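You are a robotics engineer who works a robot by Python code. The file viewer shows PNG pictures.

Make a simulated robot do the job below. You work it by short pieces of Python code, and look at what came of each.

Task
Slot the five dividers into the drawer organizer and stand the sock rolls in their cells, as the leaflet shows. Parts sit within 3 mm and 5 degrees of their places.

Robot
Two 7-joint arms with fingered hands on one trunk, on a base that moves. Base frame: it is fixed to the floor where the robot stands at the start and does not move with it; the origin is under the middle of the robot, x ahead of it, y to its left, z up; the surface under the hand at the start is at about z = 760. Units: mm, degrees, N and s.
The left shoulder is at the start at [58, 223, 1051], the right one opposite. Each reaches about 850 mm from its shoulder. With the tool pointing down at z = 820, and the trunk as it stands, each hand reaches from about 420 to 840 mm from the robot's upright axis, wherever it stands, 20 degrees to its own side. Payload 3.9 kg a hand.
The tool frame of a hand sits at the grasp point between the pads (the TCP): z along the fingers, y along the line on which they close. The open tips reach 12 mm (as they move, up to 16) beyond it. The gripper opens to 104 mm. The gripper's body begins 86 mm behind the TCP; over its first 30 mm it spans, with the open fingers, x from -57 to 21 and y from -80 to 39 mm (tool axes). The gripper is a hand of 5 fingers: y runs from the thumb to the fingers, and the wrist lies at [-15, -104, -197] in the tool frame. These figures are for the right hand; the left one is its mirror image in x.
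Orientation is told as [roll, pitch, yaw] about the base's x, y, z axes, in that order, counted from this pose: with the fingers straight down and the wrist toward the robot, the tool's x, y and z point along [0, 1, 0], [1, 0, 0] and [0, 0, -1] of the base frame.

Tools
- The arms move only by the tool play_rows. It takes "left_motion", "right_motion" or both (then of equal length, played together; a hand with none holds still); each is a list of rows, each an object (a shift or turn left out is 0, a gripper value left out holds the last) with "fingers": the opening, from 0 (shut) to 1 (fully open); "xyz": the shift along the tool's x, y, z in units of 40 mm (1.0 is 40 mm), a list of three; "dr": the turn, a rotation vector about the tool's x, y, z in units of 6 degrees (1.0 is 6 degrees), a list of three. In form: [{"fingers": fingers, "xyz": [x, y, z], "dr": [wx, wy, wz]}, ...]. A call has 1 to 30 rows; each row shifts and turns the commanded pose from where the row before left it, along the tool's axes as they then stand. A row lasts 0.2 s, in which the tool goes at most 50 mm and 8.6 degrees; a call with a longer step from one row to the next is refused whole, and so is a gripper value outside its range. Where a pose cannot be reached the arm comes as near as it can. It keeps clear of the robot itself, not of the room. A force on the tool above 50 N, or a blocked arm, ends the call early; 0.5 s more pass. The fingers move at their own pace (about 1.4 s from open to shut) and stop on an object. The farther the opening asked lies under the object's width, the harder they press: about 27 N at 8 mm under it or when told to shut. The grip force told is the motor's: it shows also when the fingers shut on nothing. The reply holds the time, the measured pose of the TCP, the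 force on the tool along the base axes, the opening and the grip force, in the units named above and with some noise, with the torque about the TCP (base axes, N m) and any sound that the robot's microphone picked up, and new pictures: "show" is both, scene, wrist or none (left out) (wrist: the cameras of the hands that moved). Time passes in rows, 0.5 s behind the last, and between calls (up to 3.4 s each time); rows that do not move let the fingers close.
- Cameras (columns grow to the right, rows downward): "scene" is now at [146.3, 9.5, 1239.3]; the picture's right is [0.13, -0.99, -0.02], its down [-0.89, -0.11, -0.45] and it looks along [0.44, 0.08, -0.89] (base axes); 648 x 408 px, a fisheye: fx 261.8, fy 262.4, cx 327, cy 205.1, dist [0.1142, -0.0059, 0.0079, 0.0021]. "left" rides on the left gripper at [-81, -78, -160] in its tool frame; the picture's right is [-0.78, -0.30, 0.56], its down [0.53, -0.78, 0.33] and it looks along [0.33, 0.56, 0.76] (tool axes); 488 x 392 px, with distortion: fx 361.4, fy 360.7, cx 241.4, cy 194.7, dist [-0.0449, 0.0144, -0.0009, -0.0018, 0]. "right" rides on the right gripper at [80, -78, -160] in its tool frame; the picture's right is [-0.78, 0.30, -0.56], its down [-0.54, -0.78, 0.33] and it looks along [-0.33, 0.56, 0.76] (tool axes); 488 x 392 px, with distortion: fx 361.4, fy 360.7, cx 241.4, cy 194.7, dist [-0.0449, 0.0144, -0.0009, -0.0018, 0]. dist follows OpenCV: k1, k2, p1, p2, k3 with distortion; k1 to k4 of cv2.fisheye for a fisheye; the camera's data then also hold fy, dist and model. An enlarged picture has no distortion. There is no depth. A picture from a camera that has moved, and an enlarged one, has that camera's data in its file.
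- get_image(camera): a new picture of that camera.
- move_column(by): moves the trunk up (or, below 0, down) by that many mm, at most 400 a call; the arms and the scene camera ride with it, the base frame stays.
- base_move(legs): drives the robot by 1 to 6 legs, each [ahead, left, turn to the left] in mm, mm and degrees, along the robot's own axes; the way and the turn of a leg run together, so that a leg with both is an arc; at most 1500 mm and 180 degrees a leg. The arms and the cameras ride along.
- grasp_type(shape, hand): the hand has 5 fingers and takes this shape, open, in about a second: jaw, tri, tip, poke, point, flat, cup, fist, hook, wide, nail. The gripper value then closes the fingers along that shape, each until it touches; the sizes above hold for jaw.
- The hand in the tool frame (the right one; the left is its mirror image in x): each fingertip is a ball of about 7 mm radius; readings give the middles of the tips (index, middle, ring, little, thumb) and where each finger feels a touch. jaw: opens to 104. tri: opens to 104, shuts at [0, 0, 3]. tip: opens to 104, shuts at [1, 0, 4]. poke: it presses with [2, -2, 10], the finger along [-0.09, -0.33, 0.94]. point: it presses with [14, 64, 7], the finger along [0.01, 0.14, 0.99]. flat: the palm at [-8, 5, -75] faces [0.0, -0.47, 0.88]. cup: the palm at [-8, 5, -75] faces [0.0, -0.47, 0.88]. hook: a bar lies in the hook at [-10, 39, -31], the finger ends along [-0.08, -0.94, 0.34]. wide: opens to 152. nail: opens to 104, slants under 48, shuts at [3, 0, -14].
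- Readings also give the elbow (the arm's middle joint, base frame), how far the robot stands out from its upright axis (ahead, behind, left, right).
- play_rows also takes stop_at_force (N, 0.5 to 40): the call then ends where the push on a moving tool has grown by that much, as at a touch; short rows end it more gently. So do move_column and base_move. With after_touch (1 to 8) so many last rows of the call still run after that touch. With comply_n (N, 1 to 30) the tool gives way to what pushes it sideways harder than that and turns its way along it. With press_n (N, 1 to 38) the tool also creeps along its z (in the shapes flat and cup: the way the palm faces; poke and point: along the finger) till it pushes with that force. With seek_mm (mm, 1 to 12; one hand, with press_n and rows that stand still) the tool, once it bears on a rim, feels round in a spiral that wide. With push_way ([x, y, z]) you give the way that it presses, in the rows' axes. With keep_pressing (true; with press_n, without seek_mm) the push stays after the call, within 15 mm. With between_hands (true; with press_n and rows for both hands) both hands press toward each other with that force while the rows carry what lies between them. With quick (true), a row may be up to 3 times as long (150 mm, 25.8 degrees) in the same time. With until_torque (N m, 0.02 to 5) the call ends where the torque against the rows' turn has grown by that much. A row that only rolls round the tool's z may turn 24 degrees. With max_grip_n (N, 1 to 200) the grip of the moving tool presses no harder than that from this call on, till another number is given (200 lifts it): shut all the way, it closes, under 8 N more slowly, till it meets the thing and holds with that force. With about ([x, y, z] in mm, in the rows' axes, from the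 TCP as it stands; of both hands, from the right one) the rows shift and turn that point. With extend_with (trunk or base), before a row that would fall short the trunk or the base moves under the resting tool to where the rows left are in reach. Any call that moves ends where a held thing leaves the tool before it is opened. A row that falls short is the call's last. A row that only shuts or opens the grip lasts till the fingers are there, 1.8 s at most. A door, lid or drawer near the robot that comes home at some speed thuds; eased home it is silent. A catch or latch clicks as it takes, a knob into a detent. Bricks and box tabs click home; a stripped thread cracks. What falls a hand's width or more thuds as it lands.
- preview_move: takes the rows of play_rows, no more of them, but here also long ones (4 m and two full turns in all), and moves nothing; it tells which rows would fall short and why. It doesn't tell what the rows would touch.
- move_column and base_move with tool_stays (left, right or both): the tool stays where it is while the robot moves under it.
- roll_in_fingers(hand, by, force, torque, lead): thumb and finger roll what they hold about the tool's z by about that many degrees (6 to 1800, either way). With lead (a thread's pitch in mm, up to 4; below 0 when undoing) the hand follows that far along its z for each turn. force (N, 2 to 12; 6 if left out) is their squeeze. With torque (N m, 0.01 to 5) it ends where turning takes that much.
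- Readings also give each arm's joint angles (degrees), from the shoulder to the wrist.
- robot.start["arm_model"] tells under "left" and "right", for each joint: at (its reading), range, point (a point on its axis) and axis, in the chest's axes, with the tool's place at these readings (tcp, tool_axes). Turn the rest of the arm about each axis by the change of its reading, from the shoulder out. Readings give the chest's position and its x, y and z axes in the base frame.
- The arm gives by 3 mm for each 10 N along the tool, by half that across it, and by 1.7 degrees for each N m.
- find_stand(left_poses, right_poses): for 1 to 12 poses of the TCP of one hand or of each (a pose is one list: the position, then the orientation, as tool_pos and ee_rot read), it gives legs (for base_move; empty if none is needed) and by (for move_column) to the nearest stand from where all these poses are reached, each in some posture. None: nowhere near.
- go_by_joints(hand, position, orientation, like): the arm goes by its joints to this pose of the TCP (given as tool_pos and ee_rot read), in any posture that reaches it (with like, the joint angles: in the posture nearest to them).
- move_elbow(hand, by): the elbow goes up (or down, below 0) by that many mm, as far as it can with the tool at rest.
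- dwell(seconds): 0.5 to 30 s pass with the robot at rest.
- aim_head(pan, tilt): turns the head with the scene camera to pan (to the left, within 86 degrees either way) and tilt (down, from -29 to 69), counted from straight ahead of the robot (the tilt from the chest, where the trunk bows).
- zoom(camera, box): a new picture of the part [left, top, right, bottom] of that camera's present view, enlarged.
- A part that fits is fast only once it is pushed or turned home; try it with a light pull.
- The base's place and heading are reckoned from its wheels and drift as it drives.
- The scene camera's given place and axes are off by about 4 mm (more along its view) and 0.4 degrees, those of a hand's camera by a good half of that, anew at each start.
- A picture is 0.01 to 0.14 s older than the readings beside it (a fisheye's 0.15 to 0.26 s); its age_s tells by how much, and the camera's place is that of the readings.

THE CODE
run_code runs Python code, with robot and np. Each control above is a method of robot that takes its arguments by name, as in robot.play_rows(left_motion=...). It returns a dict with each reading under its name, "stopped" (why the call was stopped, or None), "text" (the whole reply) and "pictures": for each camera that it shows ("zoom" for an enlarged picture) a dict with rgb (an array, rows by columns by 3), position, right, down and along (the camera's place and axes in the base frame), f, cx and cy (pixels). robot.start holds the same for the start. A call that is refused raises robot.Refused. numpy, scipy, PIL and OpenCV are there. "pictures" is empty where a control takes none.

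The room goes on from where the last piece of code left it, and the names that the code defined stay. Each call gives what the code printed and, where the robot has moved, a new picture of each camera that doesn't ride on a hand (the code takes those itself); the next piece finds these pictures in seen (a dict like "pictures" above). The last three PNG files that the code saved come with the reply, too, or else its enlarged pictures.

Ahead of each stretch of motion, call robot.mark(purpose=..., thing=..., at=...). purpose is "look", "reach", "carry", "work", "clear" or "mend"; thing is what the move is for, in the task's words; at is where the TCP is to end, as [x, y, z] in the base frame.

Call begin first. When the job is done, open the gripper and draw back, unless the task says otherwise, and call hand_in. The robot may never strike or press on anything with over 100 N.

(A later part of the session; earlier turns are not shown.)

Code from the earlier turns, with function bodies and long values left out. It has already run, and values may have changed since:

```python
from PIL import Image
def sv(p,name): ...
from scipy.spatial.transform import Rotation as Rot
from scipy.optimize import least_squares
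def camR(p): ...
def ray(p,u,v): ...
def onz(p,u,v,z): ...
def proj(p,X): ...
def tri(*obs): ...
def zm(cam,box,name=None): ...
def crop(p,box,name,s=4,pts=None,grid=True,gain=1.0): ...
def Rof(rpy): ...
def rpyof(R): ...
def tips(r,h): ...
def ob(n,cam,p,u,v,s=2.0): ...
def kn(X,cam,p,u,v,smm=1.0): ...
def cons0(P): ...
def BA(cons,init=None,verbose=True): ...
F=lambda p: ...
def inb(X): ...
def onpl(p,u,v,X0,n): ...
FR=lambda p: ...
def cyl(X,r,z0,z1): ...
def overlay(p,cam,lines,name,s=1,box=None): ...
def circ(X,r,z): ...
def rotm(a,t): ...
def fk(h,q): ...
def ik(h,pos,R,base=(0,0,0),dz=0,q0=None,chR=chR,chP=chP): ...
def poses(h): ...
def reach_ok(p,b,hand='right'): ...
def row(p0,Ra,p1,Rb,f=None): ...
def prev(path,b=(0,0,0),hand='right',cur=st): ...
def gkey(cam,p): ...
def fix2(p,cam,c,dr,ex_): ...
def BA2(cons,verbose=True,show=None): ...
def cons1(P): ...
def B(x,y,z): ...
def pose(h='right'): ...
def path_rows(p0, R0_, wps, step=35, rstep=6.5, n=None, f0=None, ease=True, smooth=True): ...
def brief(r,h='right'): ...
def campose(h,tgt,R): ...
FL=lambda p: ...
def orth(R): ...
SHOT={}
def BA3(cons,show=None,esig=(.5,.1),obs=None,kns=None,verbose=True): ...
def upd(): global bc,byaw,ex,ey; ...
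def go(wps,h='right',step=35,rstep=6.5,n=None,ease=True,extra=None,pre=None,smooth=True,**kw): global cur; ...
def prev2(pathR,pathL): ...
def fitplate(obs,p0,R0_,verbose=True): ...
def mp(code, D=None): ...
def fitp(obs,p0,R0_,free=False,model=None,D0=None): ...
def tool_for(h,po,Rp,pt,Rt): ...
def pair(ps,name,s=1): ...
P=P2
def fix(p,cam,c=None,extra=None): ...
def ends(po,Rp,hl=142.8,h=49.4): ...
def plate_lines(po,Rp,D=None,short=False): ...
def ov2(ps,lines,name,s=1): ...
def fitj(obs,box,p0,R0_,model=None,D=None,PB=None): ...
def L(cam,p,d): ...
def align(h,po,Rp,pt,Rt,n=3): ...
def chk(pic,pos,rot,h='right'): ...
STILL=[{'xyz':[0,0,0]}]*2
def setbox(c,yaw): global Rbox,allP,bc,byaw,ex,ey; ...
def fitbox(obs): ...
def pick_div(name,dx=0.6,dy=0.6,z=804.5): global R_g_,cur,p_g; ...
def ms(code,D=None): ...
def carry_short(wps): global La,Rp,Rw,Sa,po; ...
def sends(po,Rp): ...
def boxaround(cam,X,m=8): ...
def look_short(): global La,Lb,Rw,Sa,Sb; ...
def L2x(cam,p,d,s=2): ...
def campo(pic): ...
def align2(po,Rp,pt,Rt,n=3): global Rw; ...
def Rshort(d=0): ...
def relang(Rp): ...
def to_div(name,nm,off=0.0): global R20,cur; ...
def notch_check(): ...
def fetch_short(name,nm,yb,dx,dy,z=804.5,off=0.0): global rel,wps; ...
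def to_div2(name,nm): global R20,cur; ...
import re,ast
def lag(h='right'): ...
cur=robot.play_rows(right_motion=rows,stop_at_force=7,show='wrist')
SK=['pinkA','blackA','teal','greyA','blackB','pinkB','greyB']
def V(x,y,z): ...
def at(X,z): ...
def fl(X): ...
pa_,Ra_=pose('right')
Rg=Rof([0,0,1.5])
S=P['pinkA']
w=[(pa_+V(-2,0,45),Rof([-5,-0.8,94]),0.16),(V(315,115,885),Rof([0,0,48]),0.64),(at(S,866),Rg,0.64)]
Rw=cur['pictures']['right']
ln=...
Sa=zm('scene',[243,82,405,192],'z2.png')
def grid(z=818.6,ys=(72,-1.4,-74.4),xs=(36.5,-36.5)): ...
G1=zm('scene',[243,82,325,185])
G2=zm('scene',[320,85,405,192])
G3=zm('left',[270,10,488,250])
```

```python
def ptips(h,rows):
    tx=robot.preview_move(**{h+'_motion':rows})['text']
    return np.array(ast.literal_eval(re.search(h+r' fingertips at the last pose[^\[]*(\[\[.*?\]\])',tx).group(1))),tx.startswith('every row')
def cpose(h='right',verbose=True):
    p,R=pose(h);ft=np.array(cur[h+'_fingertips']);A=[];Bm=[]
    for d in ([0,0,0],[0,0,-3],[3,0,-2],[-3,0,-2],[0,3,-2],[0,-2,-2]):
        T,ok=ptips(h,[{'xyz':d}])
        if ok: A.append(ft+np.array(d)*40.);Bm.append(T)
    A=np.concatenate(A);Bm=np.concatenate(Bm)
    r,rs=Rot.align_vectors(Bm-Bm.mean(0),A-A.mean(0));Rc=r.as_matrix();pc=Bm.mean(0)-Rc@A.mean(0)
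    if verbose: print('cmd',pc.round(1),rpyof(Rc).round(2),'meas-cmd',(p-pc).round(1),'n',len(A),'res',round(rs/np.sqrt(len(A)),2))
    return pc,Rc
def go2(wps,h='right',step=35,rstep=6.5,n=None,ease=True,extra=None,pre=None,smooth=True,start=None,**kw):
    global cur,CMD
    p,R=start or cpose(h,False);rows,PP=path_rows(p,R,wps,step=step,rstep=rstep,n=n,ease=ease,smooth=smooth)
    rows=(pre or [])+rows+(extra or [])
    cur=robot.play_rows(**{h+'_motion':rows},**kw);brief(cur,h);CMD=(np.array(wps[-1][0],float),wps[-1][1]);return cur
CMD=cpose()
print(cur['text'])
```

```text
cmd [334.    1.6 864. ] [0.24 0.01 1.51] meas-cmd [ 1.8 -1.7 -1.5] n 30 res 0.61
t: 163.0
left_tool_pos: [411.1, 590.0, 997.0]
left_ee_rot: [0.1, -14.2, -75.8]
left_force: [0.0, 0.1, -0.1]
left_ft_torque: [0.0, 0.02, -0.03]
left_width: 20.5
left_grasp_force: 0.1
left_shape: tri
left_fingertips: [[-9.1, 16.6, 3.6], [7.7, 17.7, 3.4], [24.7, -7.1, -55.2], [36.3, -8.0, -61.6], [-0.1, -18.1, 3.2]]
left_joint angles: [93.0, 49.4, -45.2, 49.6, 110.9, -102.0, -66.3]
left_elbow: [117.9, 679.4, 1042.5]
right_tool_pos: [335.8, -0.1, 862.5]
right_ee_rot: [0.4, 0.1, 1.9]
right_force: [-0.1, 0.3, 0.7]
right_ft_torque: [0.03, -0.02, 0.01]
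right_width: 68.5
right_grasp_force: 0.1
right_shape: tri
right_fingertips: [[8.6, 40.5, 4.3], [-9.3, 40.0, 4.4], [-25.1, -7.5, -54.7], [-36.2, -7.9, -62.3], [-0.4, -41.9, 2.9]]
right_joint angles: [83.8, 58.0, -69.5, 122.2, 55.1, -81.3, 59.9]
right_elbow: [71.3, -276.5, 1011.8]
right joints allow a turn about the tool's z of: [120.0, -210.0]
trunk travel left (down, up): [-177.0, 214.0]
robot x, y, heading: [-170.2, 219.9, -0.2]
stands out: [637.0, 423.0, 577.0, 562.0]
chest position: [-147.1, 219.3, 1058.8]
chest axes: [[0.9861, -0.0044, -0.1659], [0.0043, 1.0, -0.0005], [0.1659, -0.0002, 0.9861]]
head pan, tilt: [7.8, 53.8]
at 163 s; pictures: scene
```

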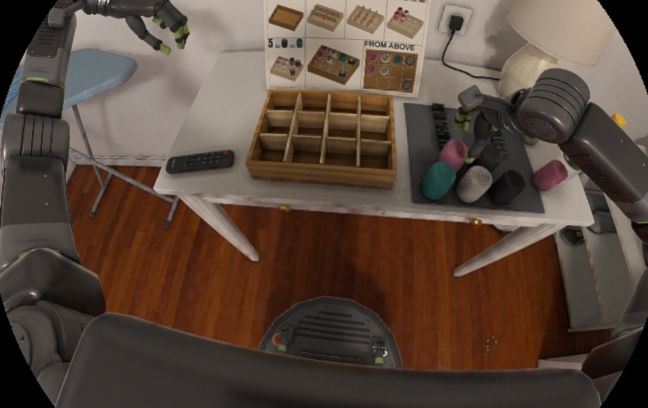

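```python
S=P['pinkA']
go2([(at(S,829),Rg)],n=4,stop_at_force=6)
if cur['stopped'] is None:
    cur=robot.play_rows(right_motion=[{'fingers':0.3}],max_grip_n=9,show='wrist');brief(cur)
print(cur['right_fingertips'],[l for l in cur['text'].split('\n') if 'touch' in l]);print(tips(cur,'right').round(1))
Rw=cur['pictures']['right'];overlay(Rw,'right',[circ(P[k],26,P[k][2]-7) for k in SK[:5]],'z1.png',s=2)
```

```text
stopped None | pos [334.1, -0.1, 827.5] rot [-0.2, 0.2, 1.4] F [-0.1, 0.3, 0.3] T [-0.04, -0.01, -0.04] w 68.5 g 0.1
["right joints allow a turn about the tool's z of: [110.0, -220.0]"]
stopped None | pos [335.2, 0.8, 827.9] rot [-0.2, 0.2, 1.6] F [0.6, 0.5, 0.0] T [0.0, 0.01, 0.02] w 44.6 g 9.0
["right joints allow a turn about the tool's z of: [110.0, -220.0]"]
[[9.3, 28.8, 3.5], [-9.4, 27.2, 3.8], [-24.8, -6.7, -59.8], [-35.9, -8.2, -65.4], [0.7, -32.0, 3.0]] ['right_touch: [[8.0, 23.5, 4.0], [-6.0, 22.8, 4.2], -, -, [1.0, -26.2, 2.4]]']
[[ 3.637e+02  1.090e+01  8.243e+02]
 [ 3.626e+02 -7.900e+00  8.240e+02]
 [ 3.294e+02 -2.400e+01  8.878e+02]
 [ 3.282e+02 -3.510e+01  8.935e+02]
 [ 3.032e+02  6.000e-01  8.250e+02]]
at 166 s; pictures: scene, z1.png
```

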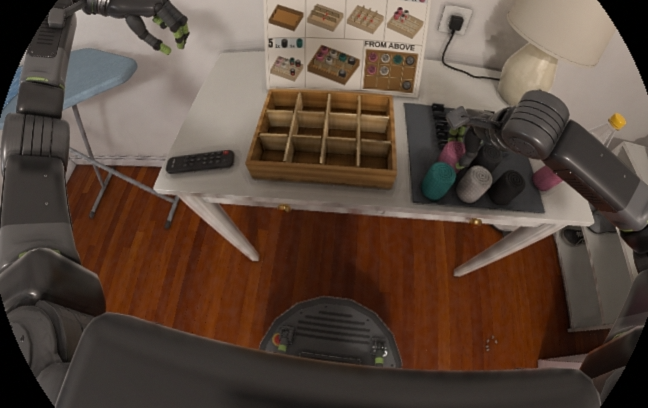

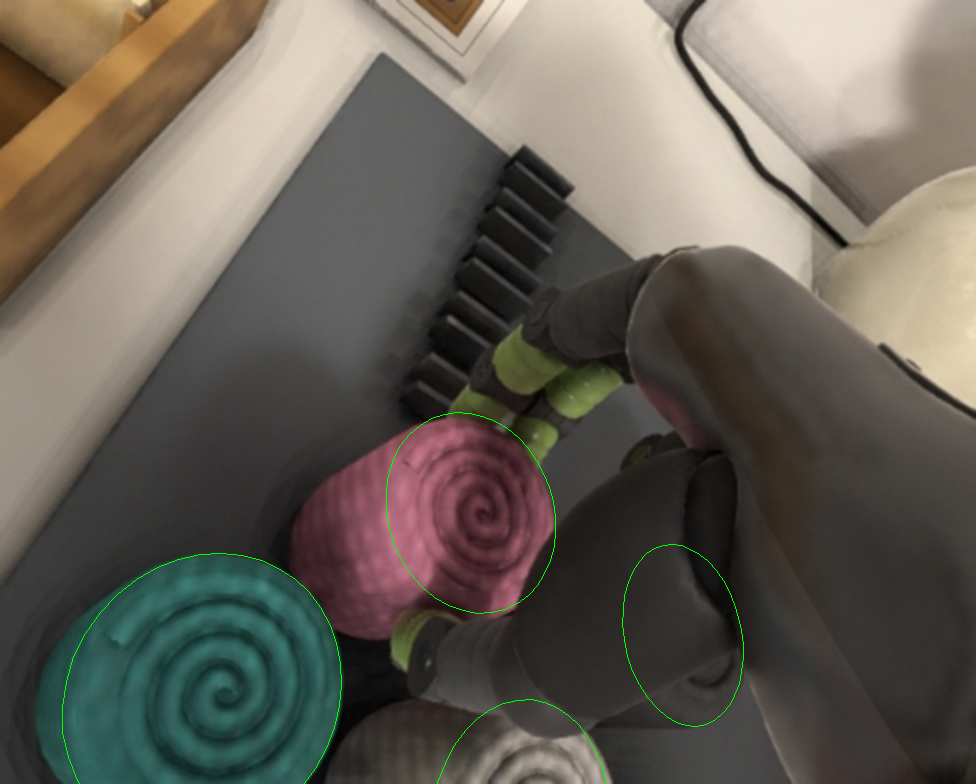

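```python
CELL={'fl':(73,109.2),'f2':(73,36.0),'f3':(73,-36.8),'fr':(73,-109.7),'ml':(0,109.2),'m2':(0,36.0),'nr':(-73,-109.7)}
Rd=Rof([0,0,46.5]);off=V(1.0,-1.0,0)
C=B(*CELL['fl'],0)-Rd@off
robot.mark(purpose='carry',thing='pink sock roll',at=fl(at(C,831)))
go2([(at(S,866),Rg),(V(352,70,906),Rof([0,0,10])),(V(418,290,914),Rof([0,0,36])),(at(C,896),Rd)],step=38,extra=STILL,show='wrist')
print(cur['right_fingertips'],[l for l in cur['text'].split('\n') if 'touch' in l])
def sock_lines(top,ax=V(0,0,1),r=25.5,H=73):
    ax=ax/np.linalg.norm(ax);u=np.cross(ax,[0,1,0]);u/=np.linalg.norm(u);v=np.cross(ax,u);a=np.linspace(0,2*np.pi,40)
    cc=lambda d,r_:top-ax*d+r_*(np.outer(np.cos(a),u)+np.outer(np.sin(a),v))
    return [cc(6,r),cc(H-6,r),np.array([top,top-ax*1])]
def look_sock(top,ax=V(0,0,1),cell=None):
    global La,Sa,Rw
    ln=sock_lines(top,ax);allp=np.concatenate(ln)
    if cell:
        x,y=CELL[cell];ln.append(np.array([B(x+a,y+b,818.6) for a,b in ((-34,-34),(34,-34),(34,34),(-34,34),(-34,-34))]));allp=np.concatenate(ln)
    La=zm('left',boxaround('left',allp,12));Sa=zm('scene',boxaround('scene',allp,8));Rw=zm('right',boxaround('right',allp,12))
    overlay(La,'left',ln,'z1.png',s=2);overlay(Sa,'scene',ln,'z2.png',s=1);overlay(Rw,'right',ln,'z3.png',s=2)
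p_,R_=pose();look_sock(p_+R_@(off+V(0,0,-11)),-R_[:,2],'fl')
```

```text
stopped None | pos [448.6, 394.2, 895.4] rot [-0.1, 0.0, 46.6] F [-0.3, 0.0, -0.2] T [-0.01, -0.01, 0.0] w 43.8 g 9.2
["right joints allow a turn about the tool's z of: [50.0, -30.0]"]
[[7.7, 28.6, 4.2], [-9.4, 27.2, 3.8], [-24.1, -4.8, -65.1], [-37.1, -4.5, -69.3], [0.7, -32.0, 3.0]] ['right_touch: [[8.0, 24.0, 3.3], [-6.1, 23.1, 4.0], -, -, [1.5, -26.0, 2.6]]']
at 171 s; pictures: scene, z1.png, z2.png, z3.png
```

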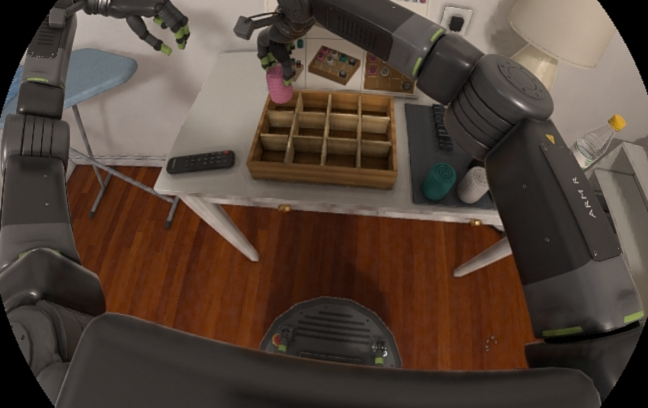

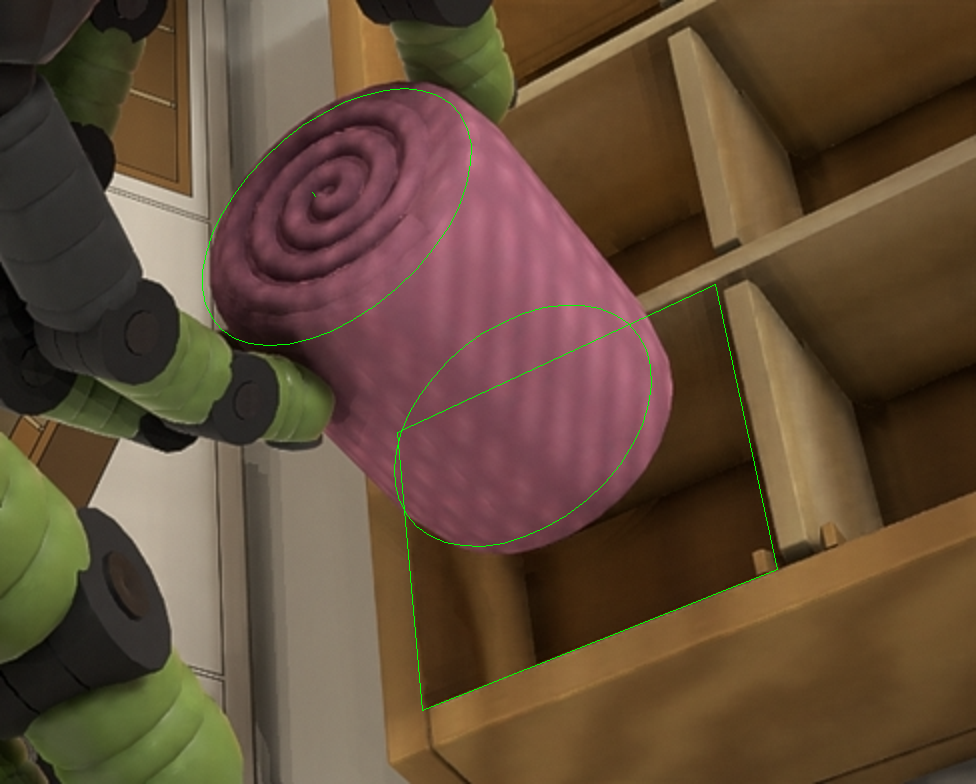

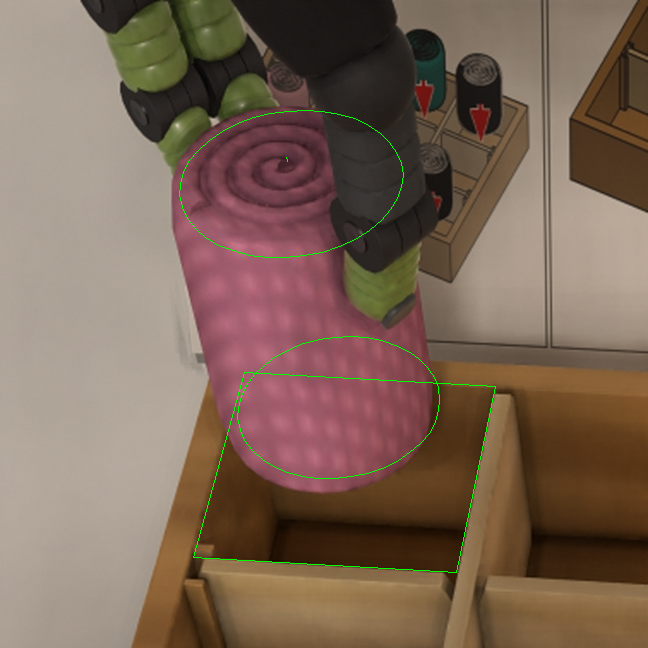

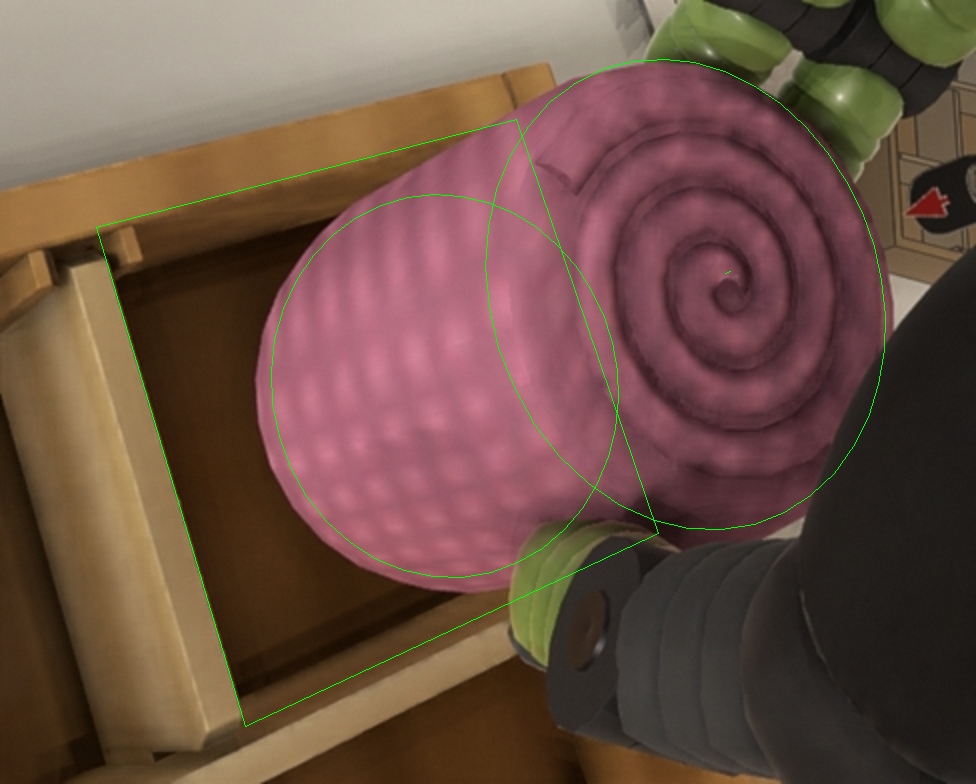

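```python
C=C+V(0.8,0,0)
go2([(at(C,829),Rd)],n=8,ease=False,stop_at_force=3,extra=STILL,show='wrist')
print(cur['right_fingertips'],[l for l in cur['text'].split('\n') if 'touch' in l]);print(inb(pose()[0]));cpose()
look_sock(B(*CELL['fl'],842),V(0,0,1),'fl')
```

```text
stopped None | pos [450.2, 395.7, 830.3] rot [-0.1, -0.1, 46.6] F [0.7, -0.7, 2.9] T [-0.01, 0.01, 0.01] w 42.2 g 8.9
["right joints allow a turn about the tool's z of: [50.0, -30.0]"]
[[9.0, 28.4, 5.4], [-9.0, 25.9, 4.0], [-24.1, -4.8, -65.1], [-37.1, -4.5, -69.3], [0.7, -32.0, 3.0]] ['right_touch: [[8.3, 22.3, 5.8], [-6.4, 22.3, 4.1], -, -, [0.7, -27.6, 2.8]]']
[ 74.9 109.2 830.3]
cmd [450.5 395.2 829.2] [ 2.000e-02 -5.000e-02  4.654e+01] meas-cmd [-0.3  0.5  1.1] n 25 res 0.56
at 174 s; pictures: scene, z1.png, z2.png, z3.png
```

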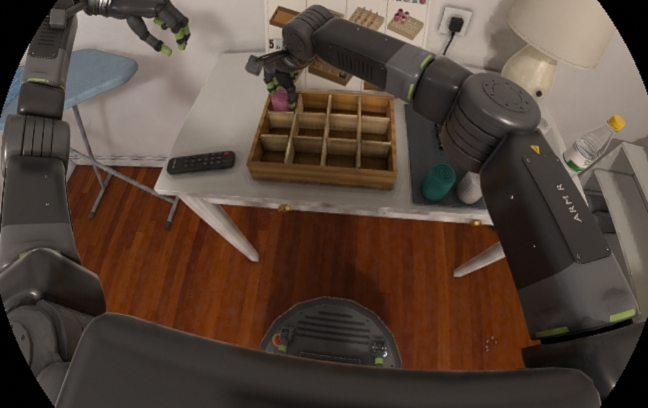

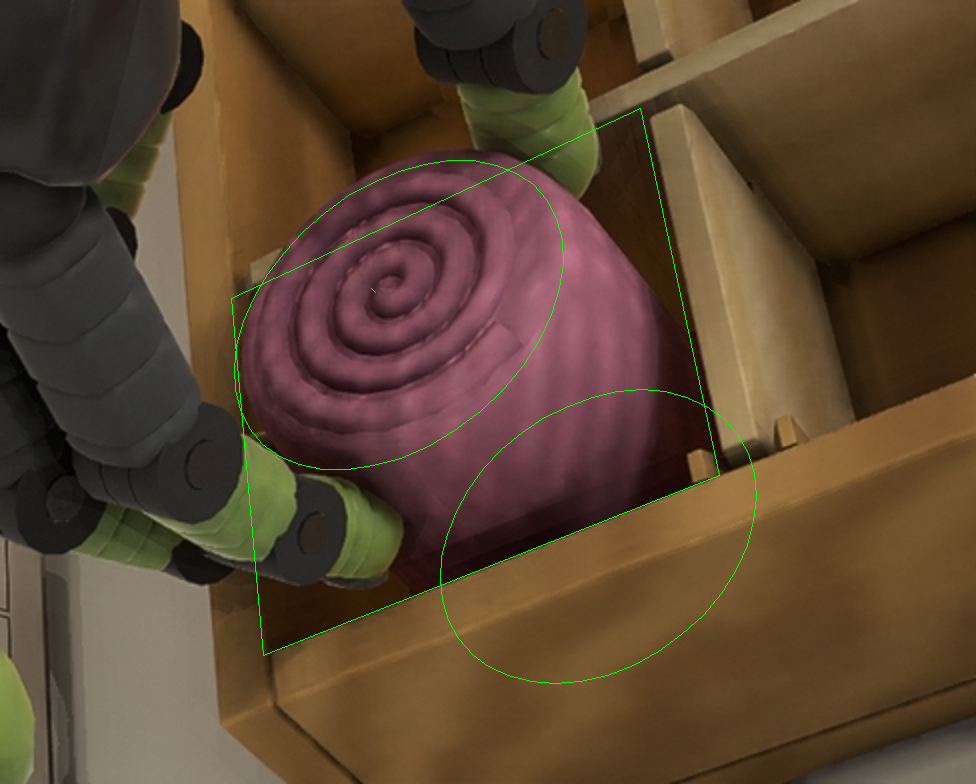

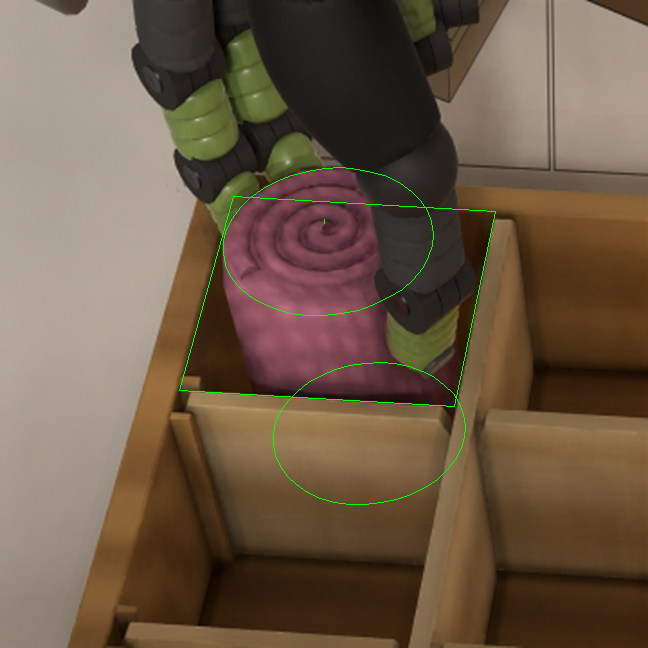

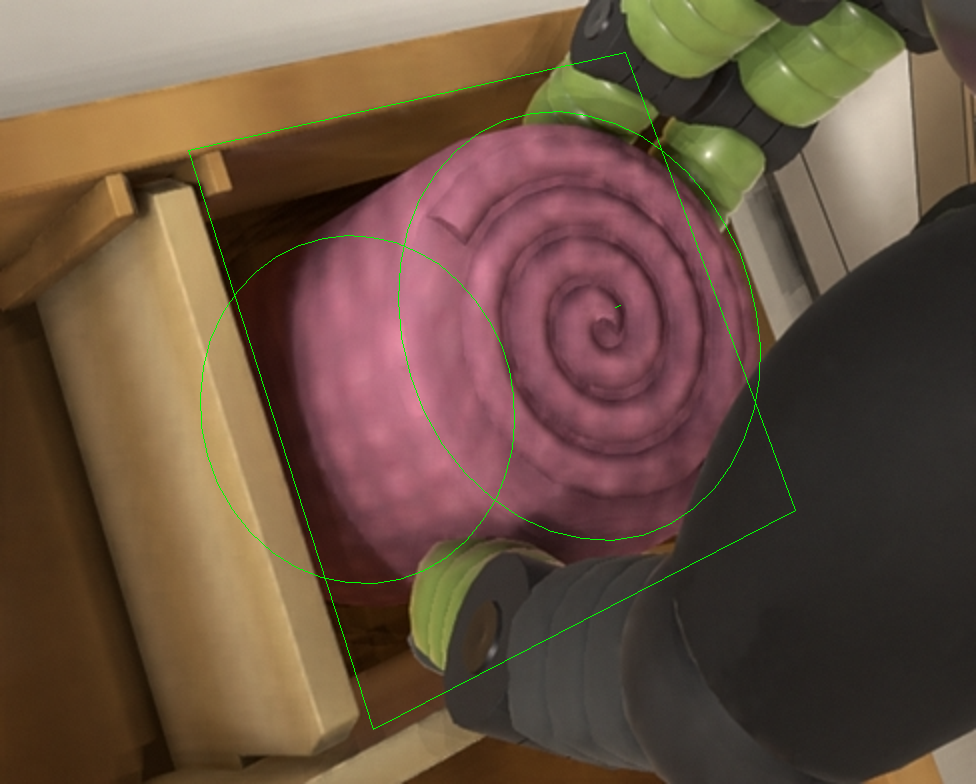

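```python
X,e=tri((fix(La,'left'),392/2-.5,284/2-.5),(fix(Sa,'scene'),324,233),(fix(Rw,'right'),605/2-.5,325/2-.5));print('spiral centre',inb(X),e)
def touch(): return [l for l in cur['text'].split('\n') if 'right_touch' in l]
def release(thing,zup=866):
    p,R=cpose('right',False);p1=p+V(0,0,1.3)
    robot.mark(purpose='clear',thing=thing,at=fl(at(p,zup)))
    return go2([(at(p,zup),R,0.64)],start=(p1,R),n=3,ease=False,pre=[row(p,R,p1,R,0.58),{'fingers':0.58}])
S=P['greyA'];Rg=Rof([0,0,22])
print(prev2([(at(C,866),Rd),(at(S,866),Rg),(at(S,830),Rg),(at(S,915),Rg),(B(*CELL['f2'],905),Rof([0,0,31.5])),(B(*CELL['f2'],831),Rof([0,0,31.5]))],[None]*6).split('\n')[0])
release('pink sock roll')
robot.mark(purpose='reach',thing='grey sock roll',at=fl(at(S,830)))
go2([(V(400,300,885),Rof([0,0,41]),0.64),(V(295,20,882),Rof([0,0,25]),0.64),(at(S,864),Rg,0.64)],step=42,extra=STILL[:1],show='wrist')
Rw=cur['pictures']['right'];overlay(Rw,'right',[circ(P[k],25.5,P[k][2]-6) for k in SK[1:5]],'z1.png',s=2)
def look_cell(cell,top=842):
    global La,Sa
    x,y=CELL[cell];ln=sock_lines(B(x,y,top))+[np.array([B(x+a,y+b,818.6) for a,b in ((-34,-34),(34,-34),(34,34),(-34,34),(-34,-34))])];allp=np.concatenate(ln)
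    La=zm('left',boxaround('left',allp,12));Sa=zm('scene',boxaround('scene',allp,8))
    overlay(La,'left',ln,'z2.png',s=2);overlay(Sa,'scene',ln,'z3.png',s=2)
look_cell('fl')
```

```text
spiral centre [ 70.7 108.4 840.4] [0.1, 0.7, 0.8]
every row is in reach
stopped None | pos [449.1, 394.7, 865.9] rot [-0.1, -0.1, 46.6] F [0.4, -0.4, 0.9] T [0.04, -0.01, -0.04] w 65.7 g 0.0
["right joints allow a turn about the tool's z of: [50.0, -30.0]"]
stopped None | pos [276.3, -41.4, 863.6] rot [0.0, 0.0, 22.3] F [-0.2, -0.2, 0.0] T [0.02, -0.02, 0.02] w 66.1 g 0.0
["right joints allow a turn about the tool's z of: [130.0, -200.0]"]
at 179 s; pictures: scene, z1.png, z2.png, z3.png
```

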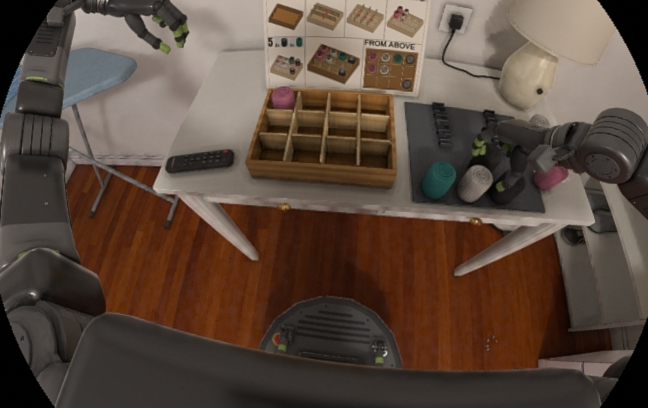

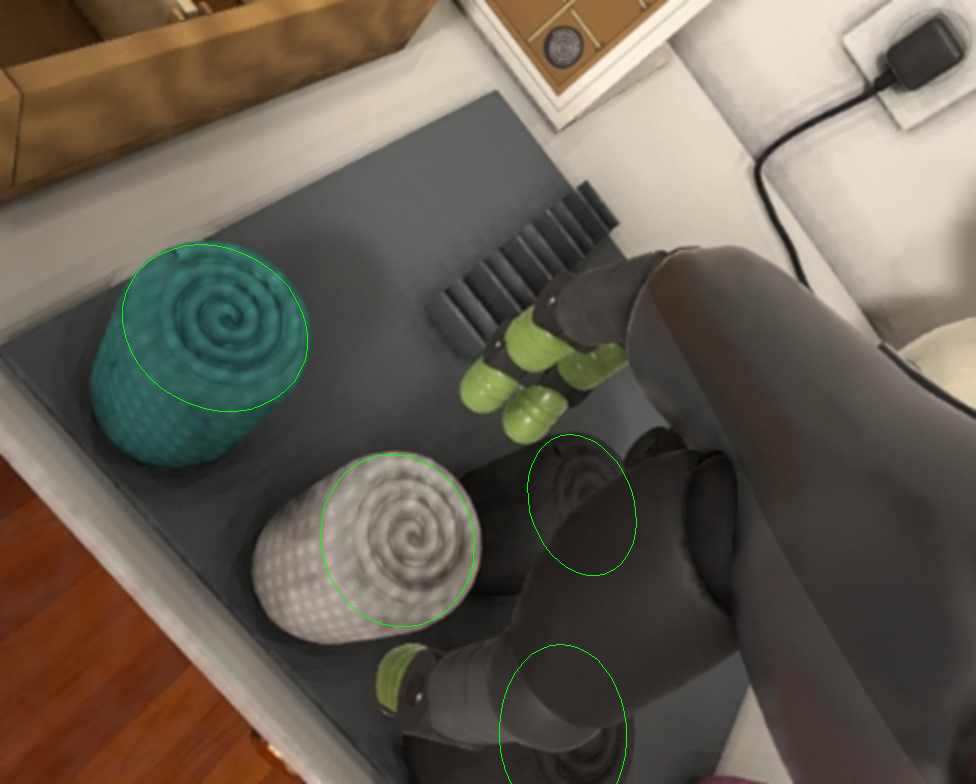

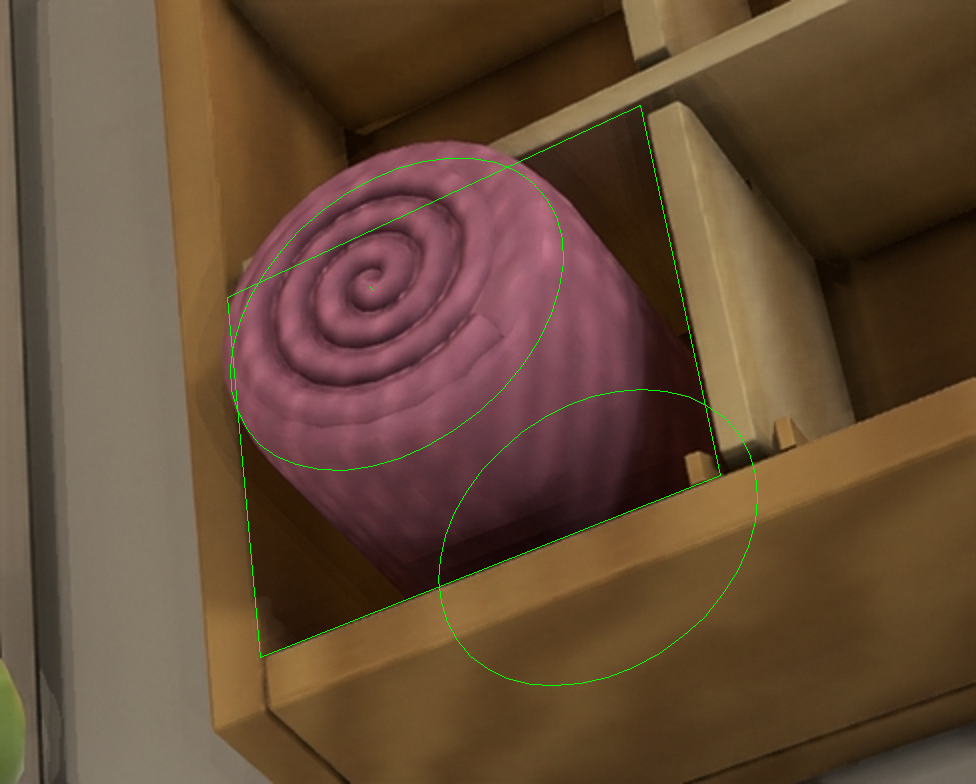

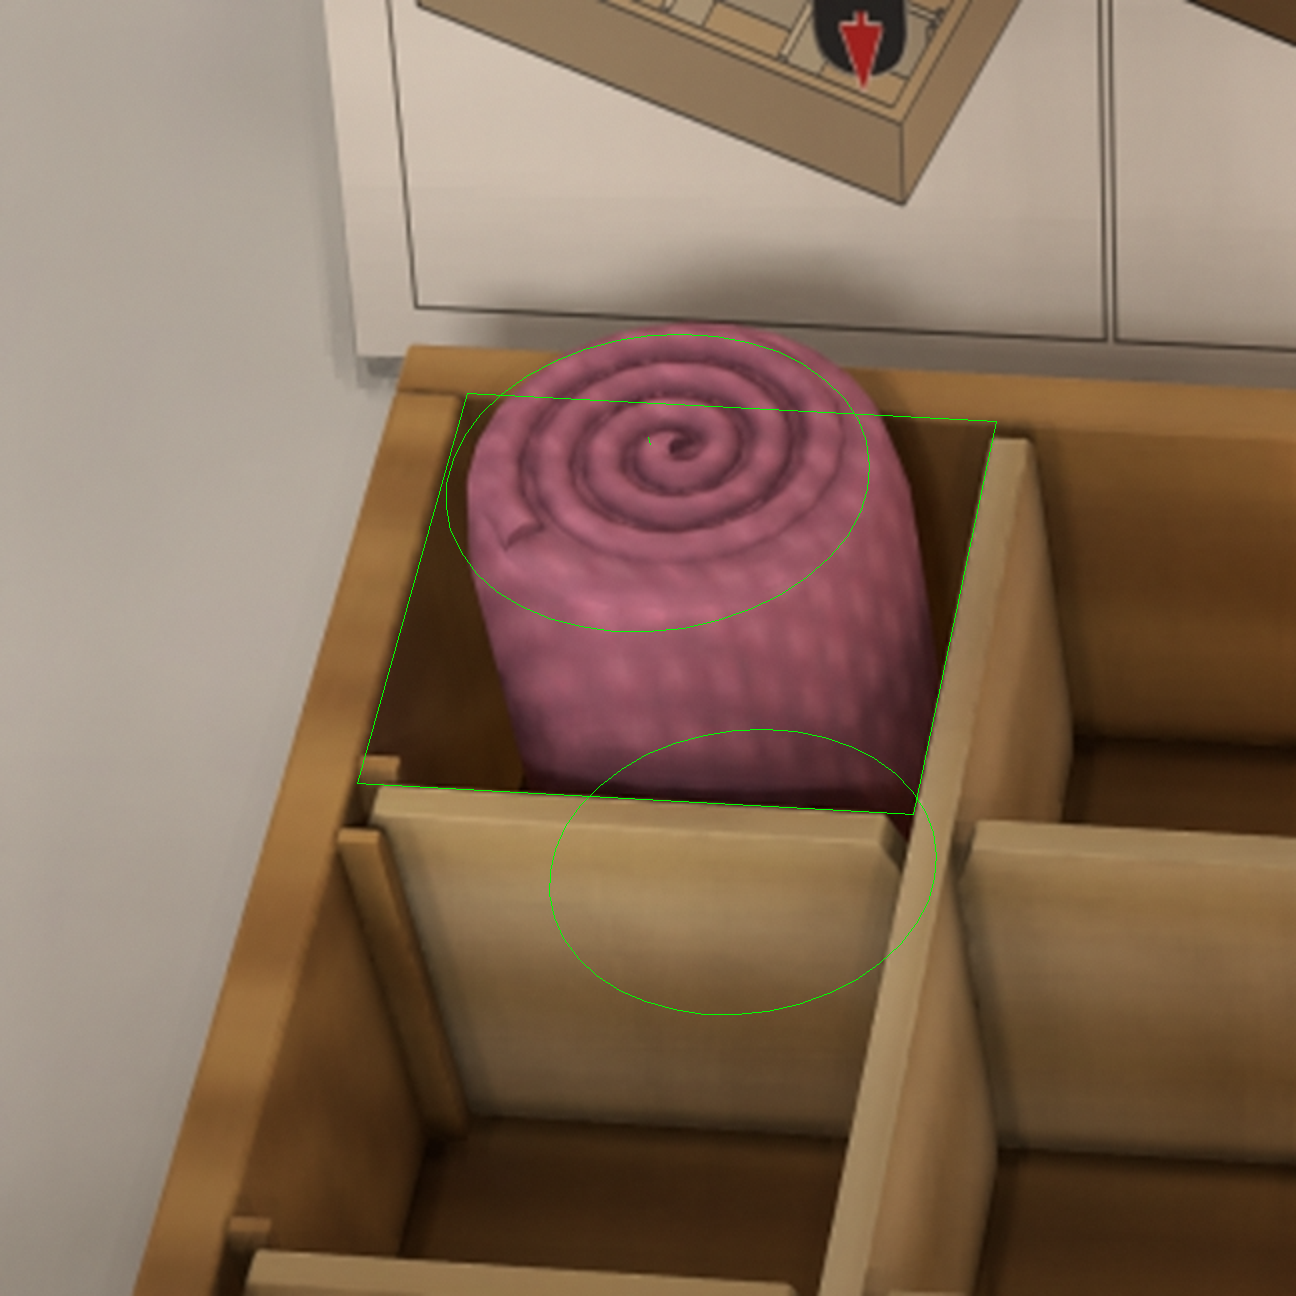

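```python
X,e=tri((fix(La,'left'),372/2-.5,283/2-.5),(fix(Sa,'scene'),680/2-.5,447/2-.5));print('spiral centre',inb(X),e)
from scipy.spatial import ConvexHull
from scipy.ndimage import map_coordinates, gaussian_filter
import cv2
def sock_pts(top,ax,r=26.3,H=73,re_=8):
    ax=ax/np.linalg.norm(ax);u=np.cross(ax,[0,1,0]);u/=np.linalg.norm(u);v=np.cross(ax,u);a=np.linspace(0,2*np.pi,90,endpoint=False);cs=np.outer(np.cos(a),u)+np.outer(np.sin(a),v)
    out=[]
    for t in np.linspace(0,np.pi/2,7):
        out.append(top-ax*re_*(1-np.sin(t))+(r-re_*(1-np.cos(t)))*cs);out.append(top-ax*(H-re_*(1-np.sin(t)))+(r-re_*(1-np.cos(t)))*cs)
    return np.concatenate(out)
def hull(q,top,ax,**k):
    uv=proj(q,sock_pts(top,ax,**k));return uv[ConvexHull(uv).vertices]
def sdist(Hh,pts):
    e=np.roll(Hh,-1,0)-Hh;n=np.stack([e[:,1],-e[:,0]],1);n/=np.linalg.norm(n,axis=1)[:,None]+1e-12
    return ((pts[:,None,:]-Hh[None])*n[None]).sum(2).max(1)
def pinkmask(p):
    a=np.asarray(p['rgb']).astype(np.float32);a=cv2.GaussianBlur(a,(0,0),0.8);return ((a[...,2]-a[...,1])/(a.sum(2)+30)>0.0)&((a[...,0]-a[...,1])/(a.sum(2)+30)>0.1)
for p,nm in ((La,'z1.png'),(Sa,'z2.png')):
    Image.fromarray((pinkmask(p)*255).astype(np.uint8)).save(nm)
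```

```text
spiral centre [ 73.9 106.1 839.7] [0.3, 0.3]
at 179 s; pictures: z1.png, z2.png
```

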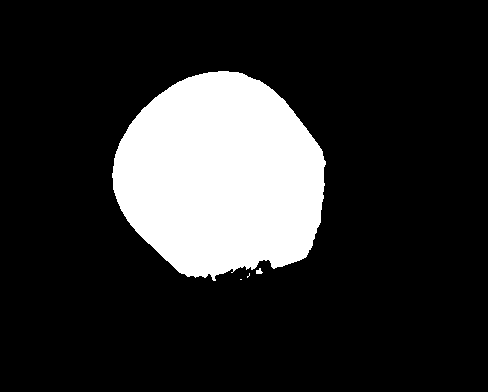

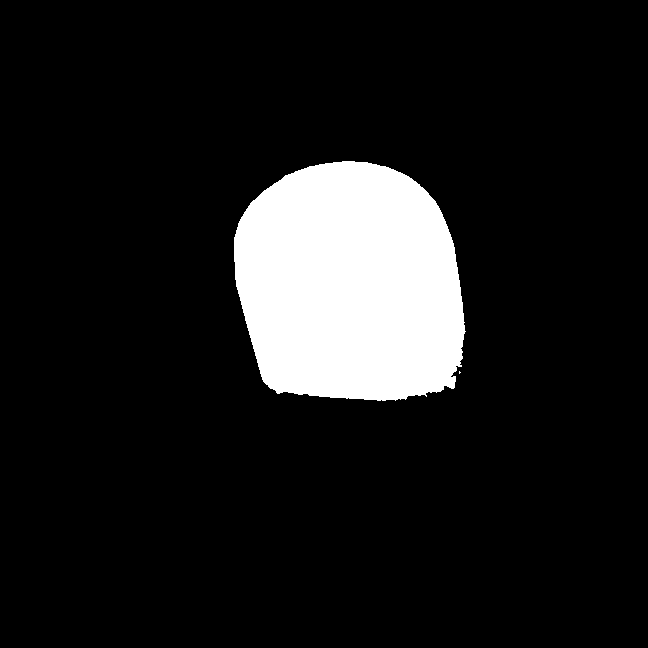

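```python
def contour(p):
    m=pinkmask(p).astype(np.uint8);c=max(cv2.findContours(m,cv2.RETR_EXTERNAL,cv2.CHAIN_APPROX_NONE)[0],key=len)[:,0,:].astype(float);return c
cl=contour(La);cl=cl[(cl[:,1]<145)|((cl[:,0]<180)&(cl[:,1]<268))];cs_=contour(Sa);cs_=cs_[(cs_[:,1]<320)|((cs_[:,0]<270)&(cs_[:,1]<375))]
obs=[(fix(La,'left'),cl[::3]),(fix(Sa,'scene'),cs_[::3])]
def fitsock(obs,top0,free=('r','re'),r=26.3,re_=8,tilt=True):
    def un(x): return x[:3],V(x[3]*tilt,x[4]*tilt,1),dict(r=x[5] if 'r' in free else r,re_=x[6] if 're' in free else re_)
    def res(x):
        top,ax,k=un(x);out=[]
        for q,pts in obs: out.append((sdist(hull(q,top,ax,**k),pts)+0.5)*((top-q['position'])@q['along'])/q['f'])
        return np.concatenate(out+[1e-3*(x[3:]-[0,0,r,re_])])
    s=least_squares(res,np.r_[top0,0,0,r,re_],loss='soft_l1',f_scale=0.5,x_scale=[1,1,1,.02,.02,1,1]);top,ax,k=un(s.x)
    print('top',inb(top),'tilt deg',np.degrees(ax[:2]).round(1),{a:round(b,1) for a,b in k.items()},'rms',np.sqrt(np.mean(res(s.x)**2)).round(2));return top,ax,k
fitsock(obs,B(73,109,842));fitsock(obs,B(73,109,842),tilt=False)
```

```text
top [ 73.5 106.6 842.6] tilt deg [0.4 0. ] {'r': np.float64(26.7), 're_': np.float64(11.3)} rms 0.17
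top [ 73.3 106.6 842.4] tilt deg [ 0. -0.] {'r': np.float64(26.7), 're_': np.float64(11.1)} rms 0.18
at 179 s; pictures: none, as the robot has not moved
```

```python
def grab(S,Rg,z,g=6):
    global cur
    go2([(at(S,z),Rg)],n=4,stop_at_force=6)
    if cur['stopped'] is not None: return False
    cur=robot.play_rows(right_motion=[{'fingers':0.3}],max_grip_n=g);brief(cur)
    print(cur['right_fingertips'],touch());return 38<cur['right_width']<56
S=P['greyA']+V(0.3,-0.5,0)
if grab(S,Rg,831):
    Rd=Rof([0,0,31.5]);off=V(-0.2,-2.3,0);C=B(*CELL['f2'],0)-Rd@off
    robot.mark(purpose='carry',thing='grey sock roll',at=fl(at(C,832)))
    go2([(at(S,872),Rg),(V(300,-15,915),Rof([0,0,23])),(V(415,250,922),Rof([0,0,29])),(at(C,898),Rd)],step=38,extra=STILL,show='wrist')
    print(cur['right_fingertips'],touch())
    p_,R_=pose();look_sock(p_+R_@(off+V(0,0,-11)),-R_[:,2],'f2')
```

```text
stopped None | pos [274.9, -40.7, 832.1] rot [0.0, 0.0, 22.3] F [0.6, -0.2, 0.6] T [-0.01, 0.03, 0.03] w 66.1 g 0.0
["right joints allow a turn about the tool's z of: [130.0, -210.0]"]
stopped None | pos [275.1, -40.8, 832.1] rot [0.0, 0.0, 22.3] F [0.4, 0.0, 0.3] T [-0.03, 0.02, -0.02] w 43.7 g 6.5
["right joints allow a turn about the tool's z of: [130.0, -210.0]"]
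[[8.5, 29.2, 4.6], [-7.9, 26.7, 4.6], [-25.0, -6.8, -60.1], [-36.2, -7.6, -65.8], [-0.4, -32.3, 3.8]] ['right_touch: [[7.7, 23.8, 4.7], [-5.4, 23.4, 4.3], -, -, [-0.1, -26.1, 2.8]]']
stopped None | pos [453.2, 324.5, 897.8] rot [-0.3, 0.0, 31.2] F [0.2, 0.2, -0.6] T [0.0, 0.0, 0.02] w 43.8 g 6.0
["right joints allow a turn about the tool's z of: [70.0, -60.0]"]
[[8.5, 29.2, 4.6], [-7.9, 26.7, 4.6], [-25.0, -4.2, -65.3], [-37.2, -3.9, -70.7], [-0.4, -32.3, 3.8]] ['right_touch: [[9.0, 24.0, 3.2], [-6.4, 23.1, 3.9], -, -, [0.6, -26.1, 2.6]]']
at 187 s; pictures: scene, z1.png, z2.png, z3.png
```

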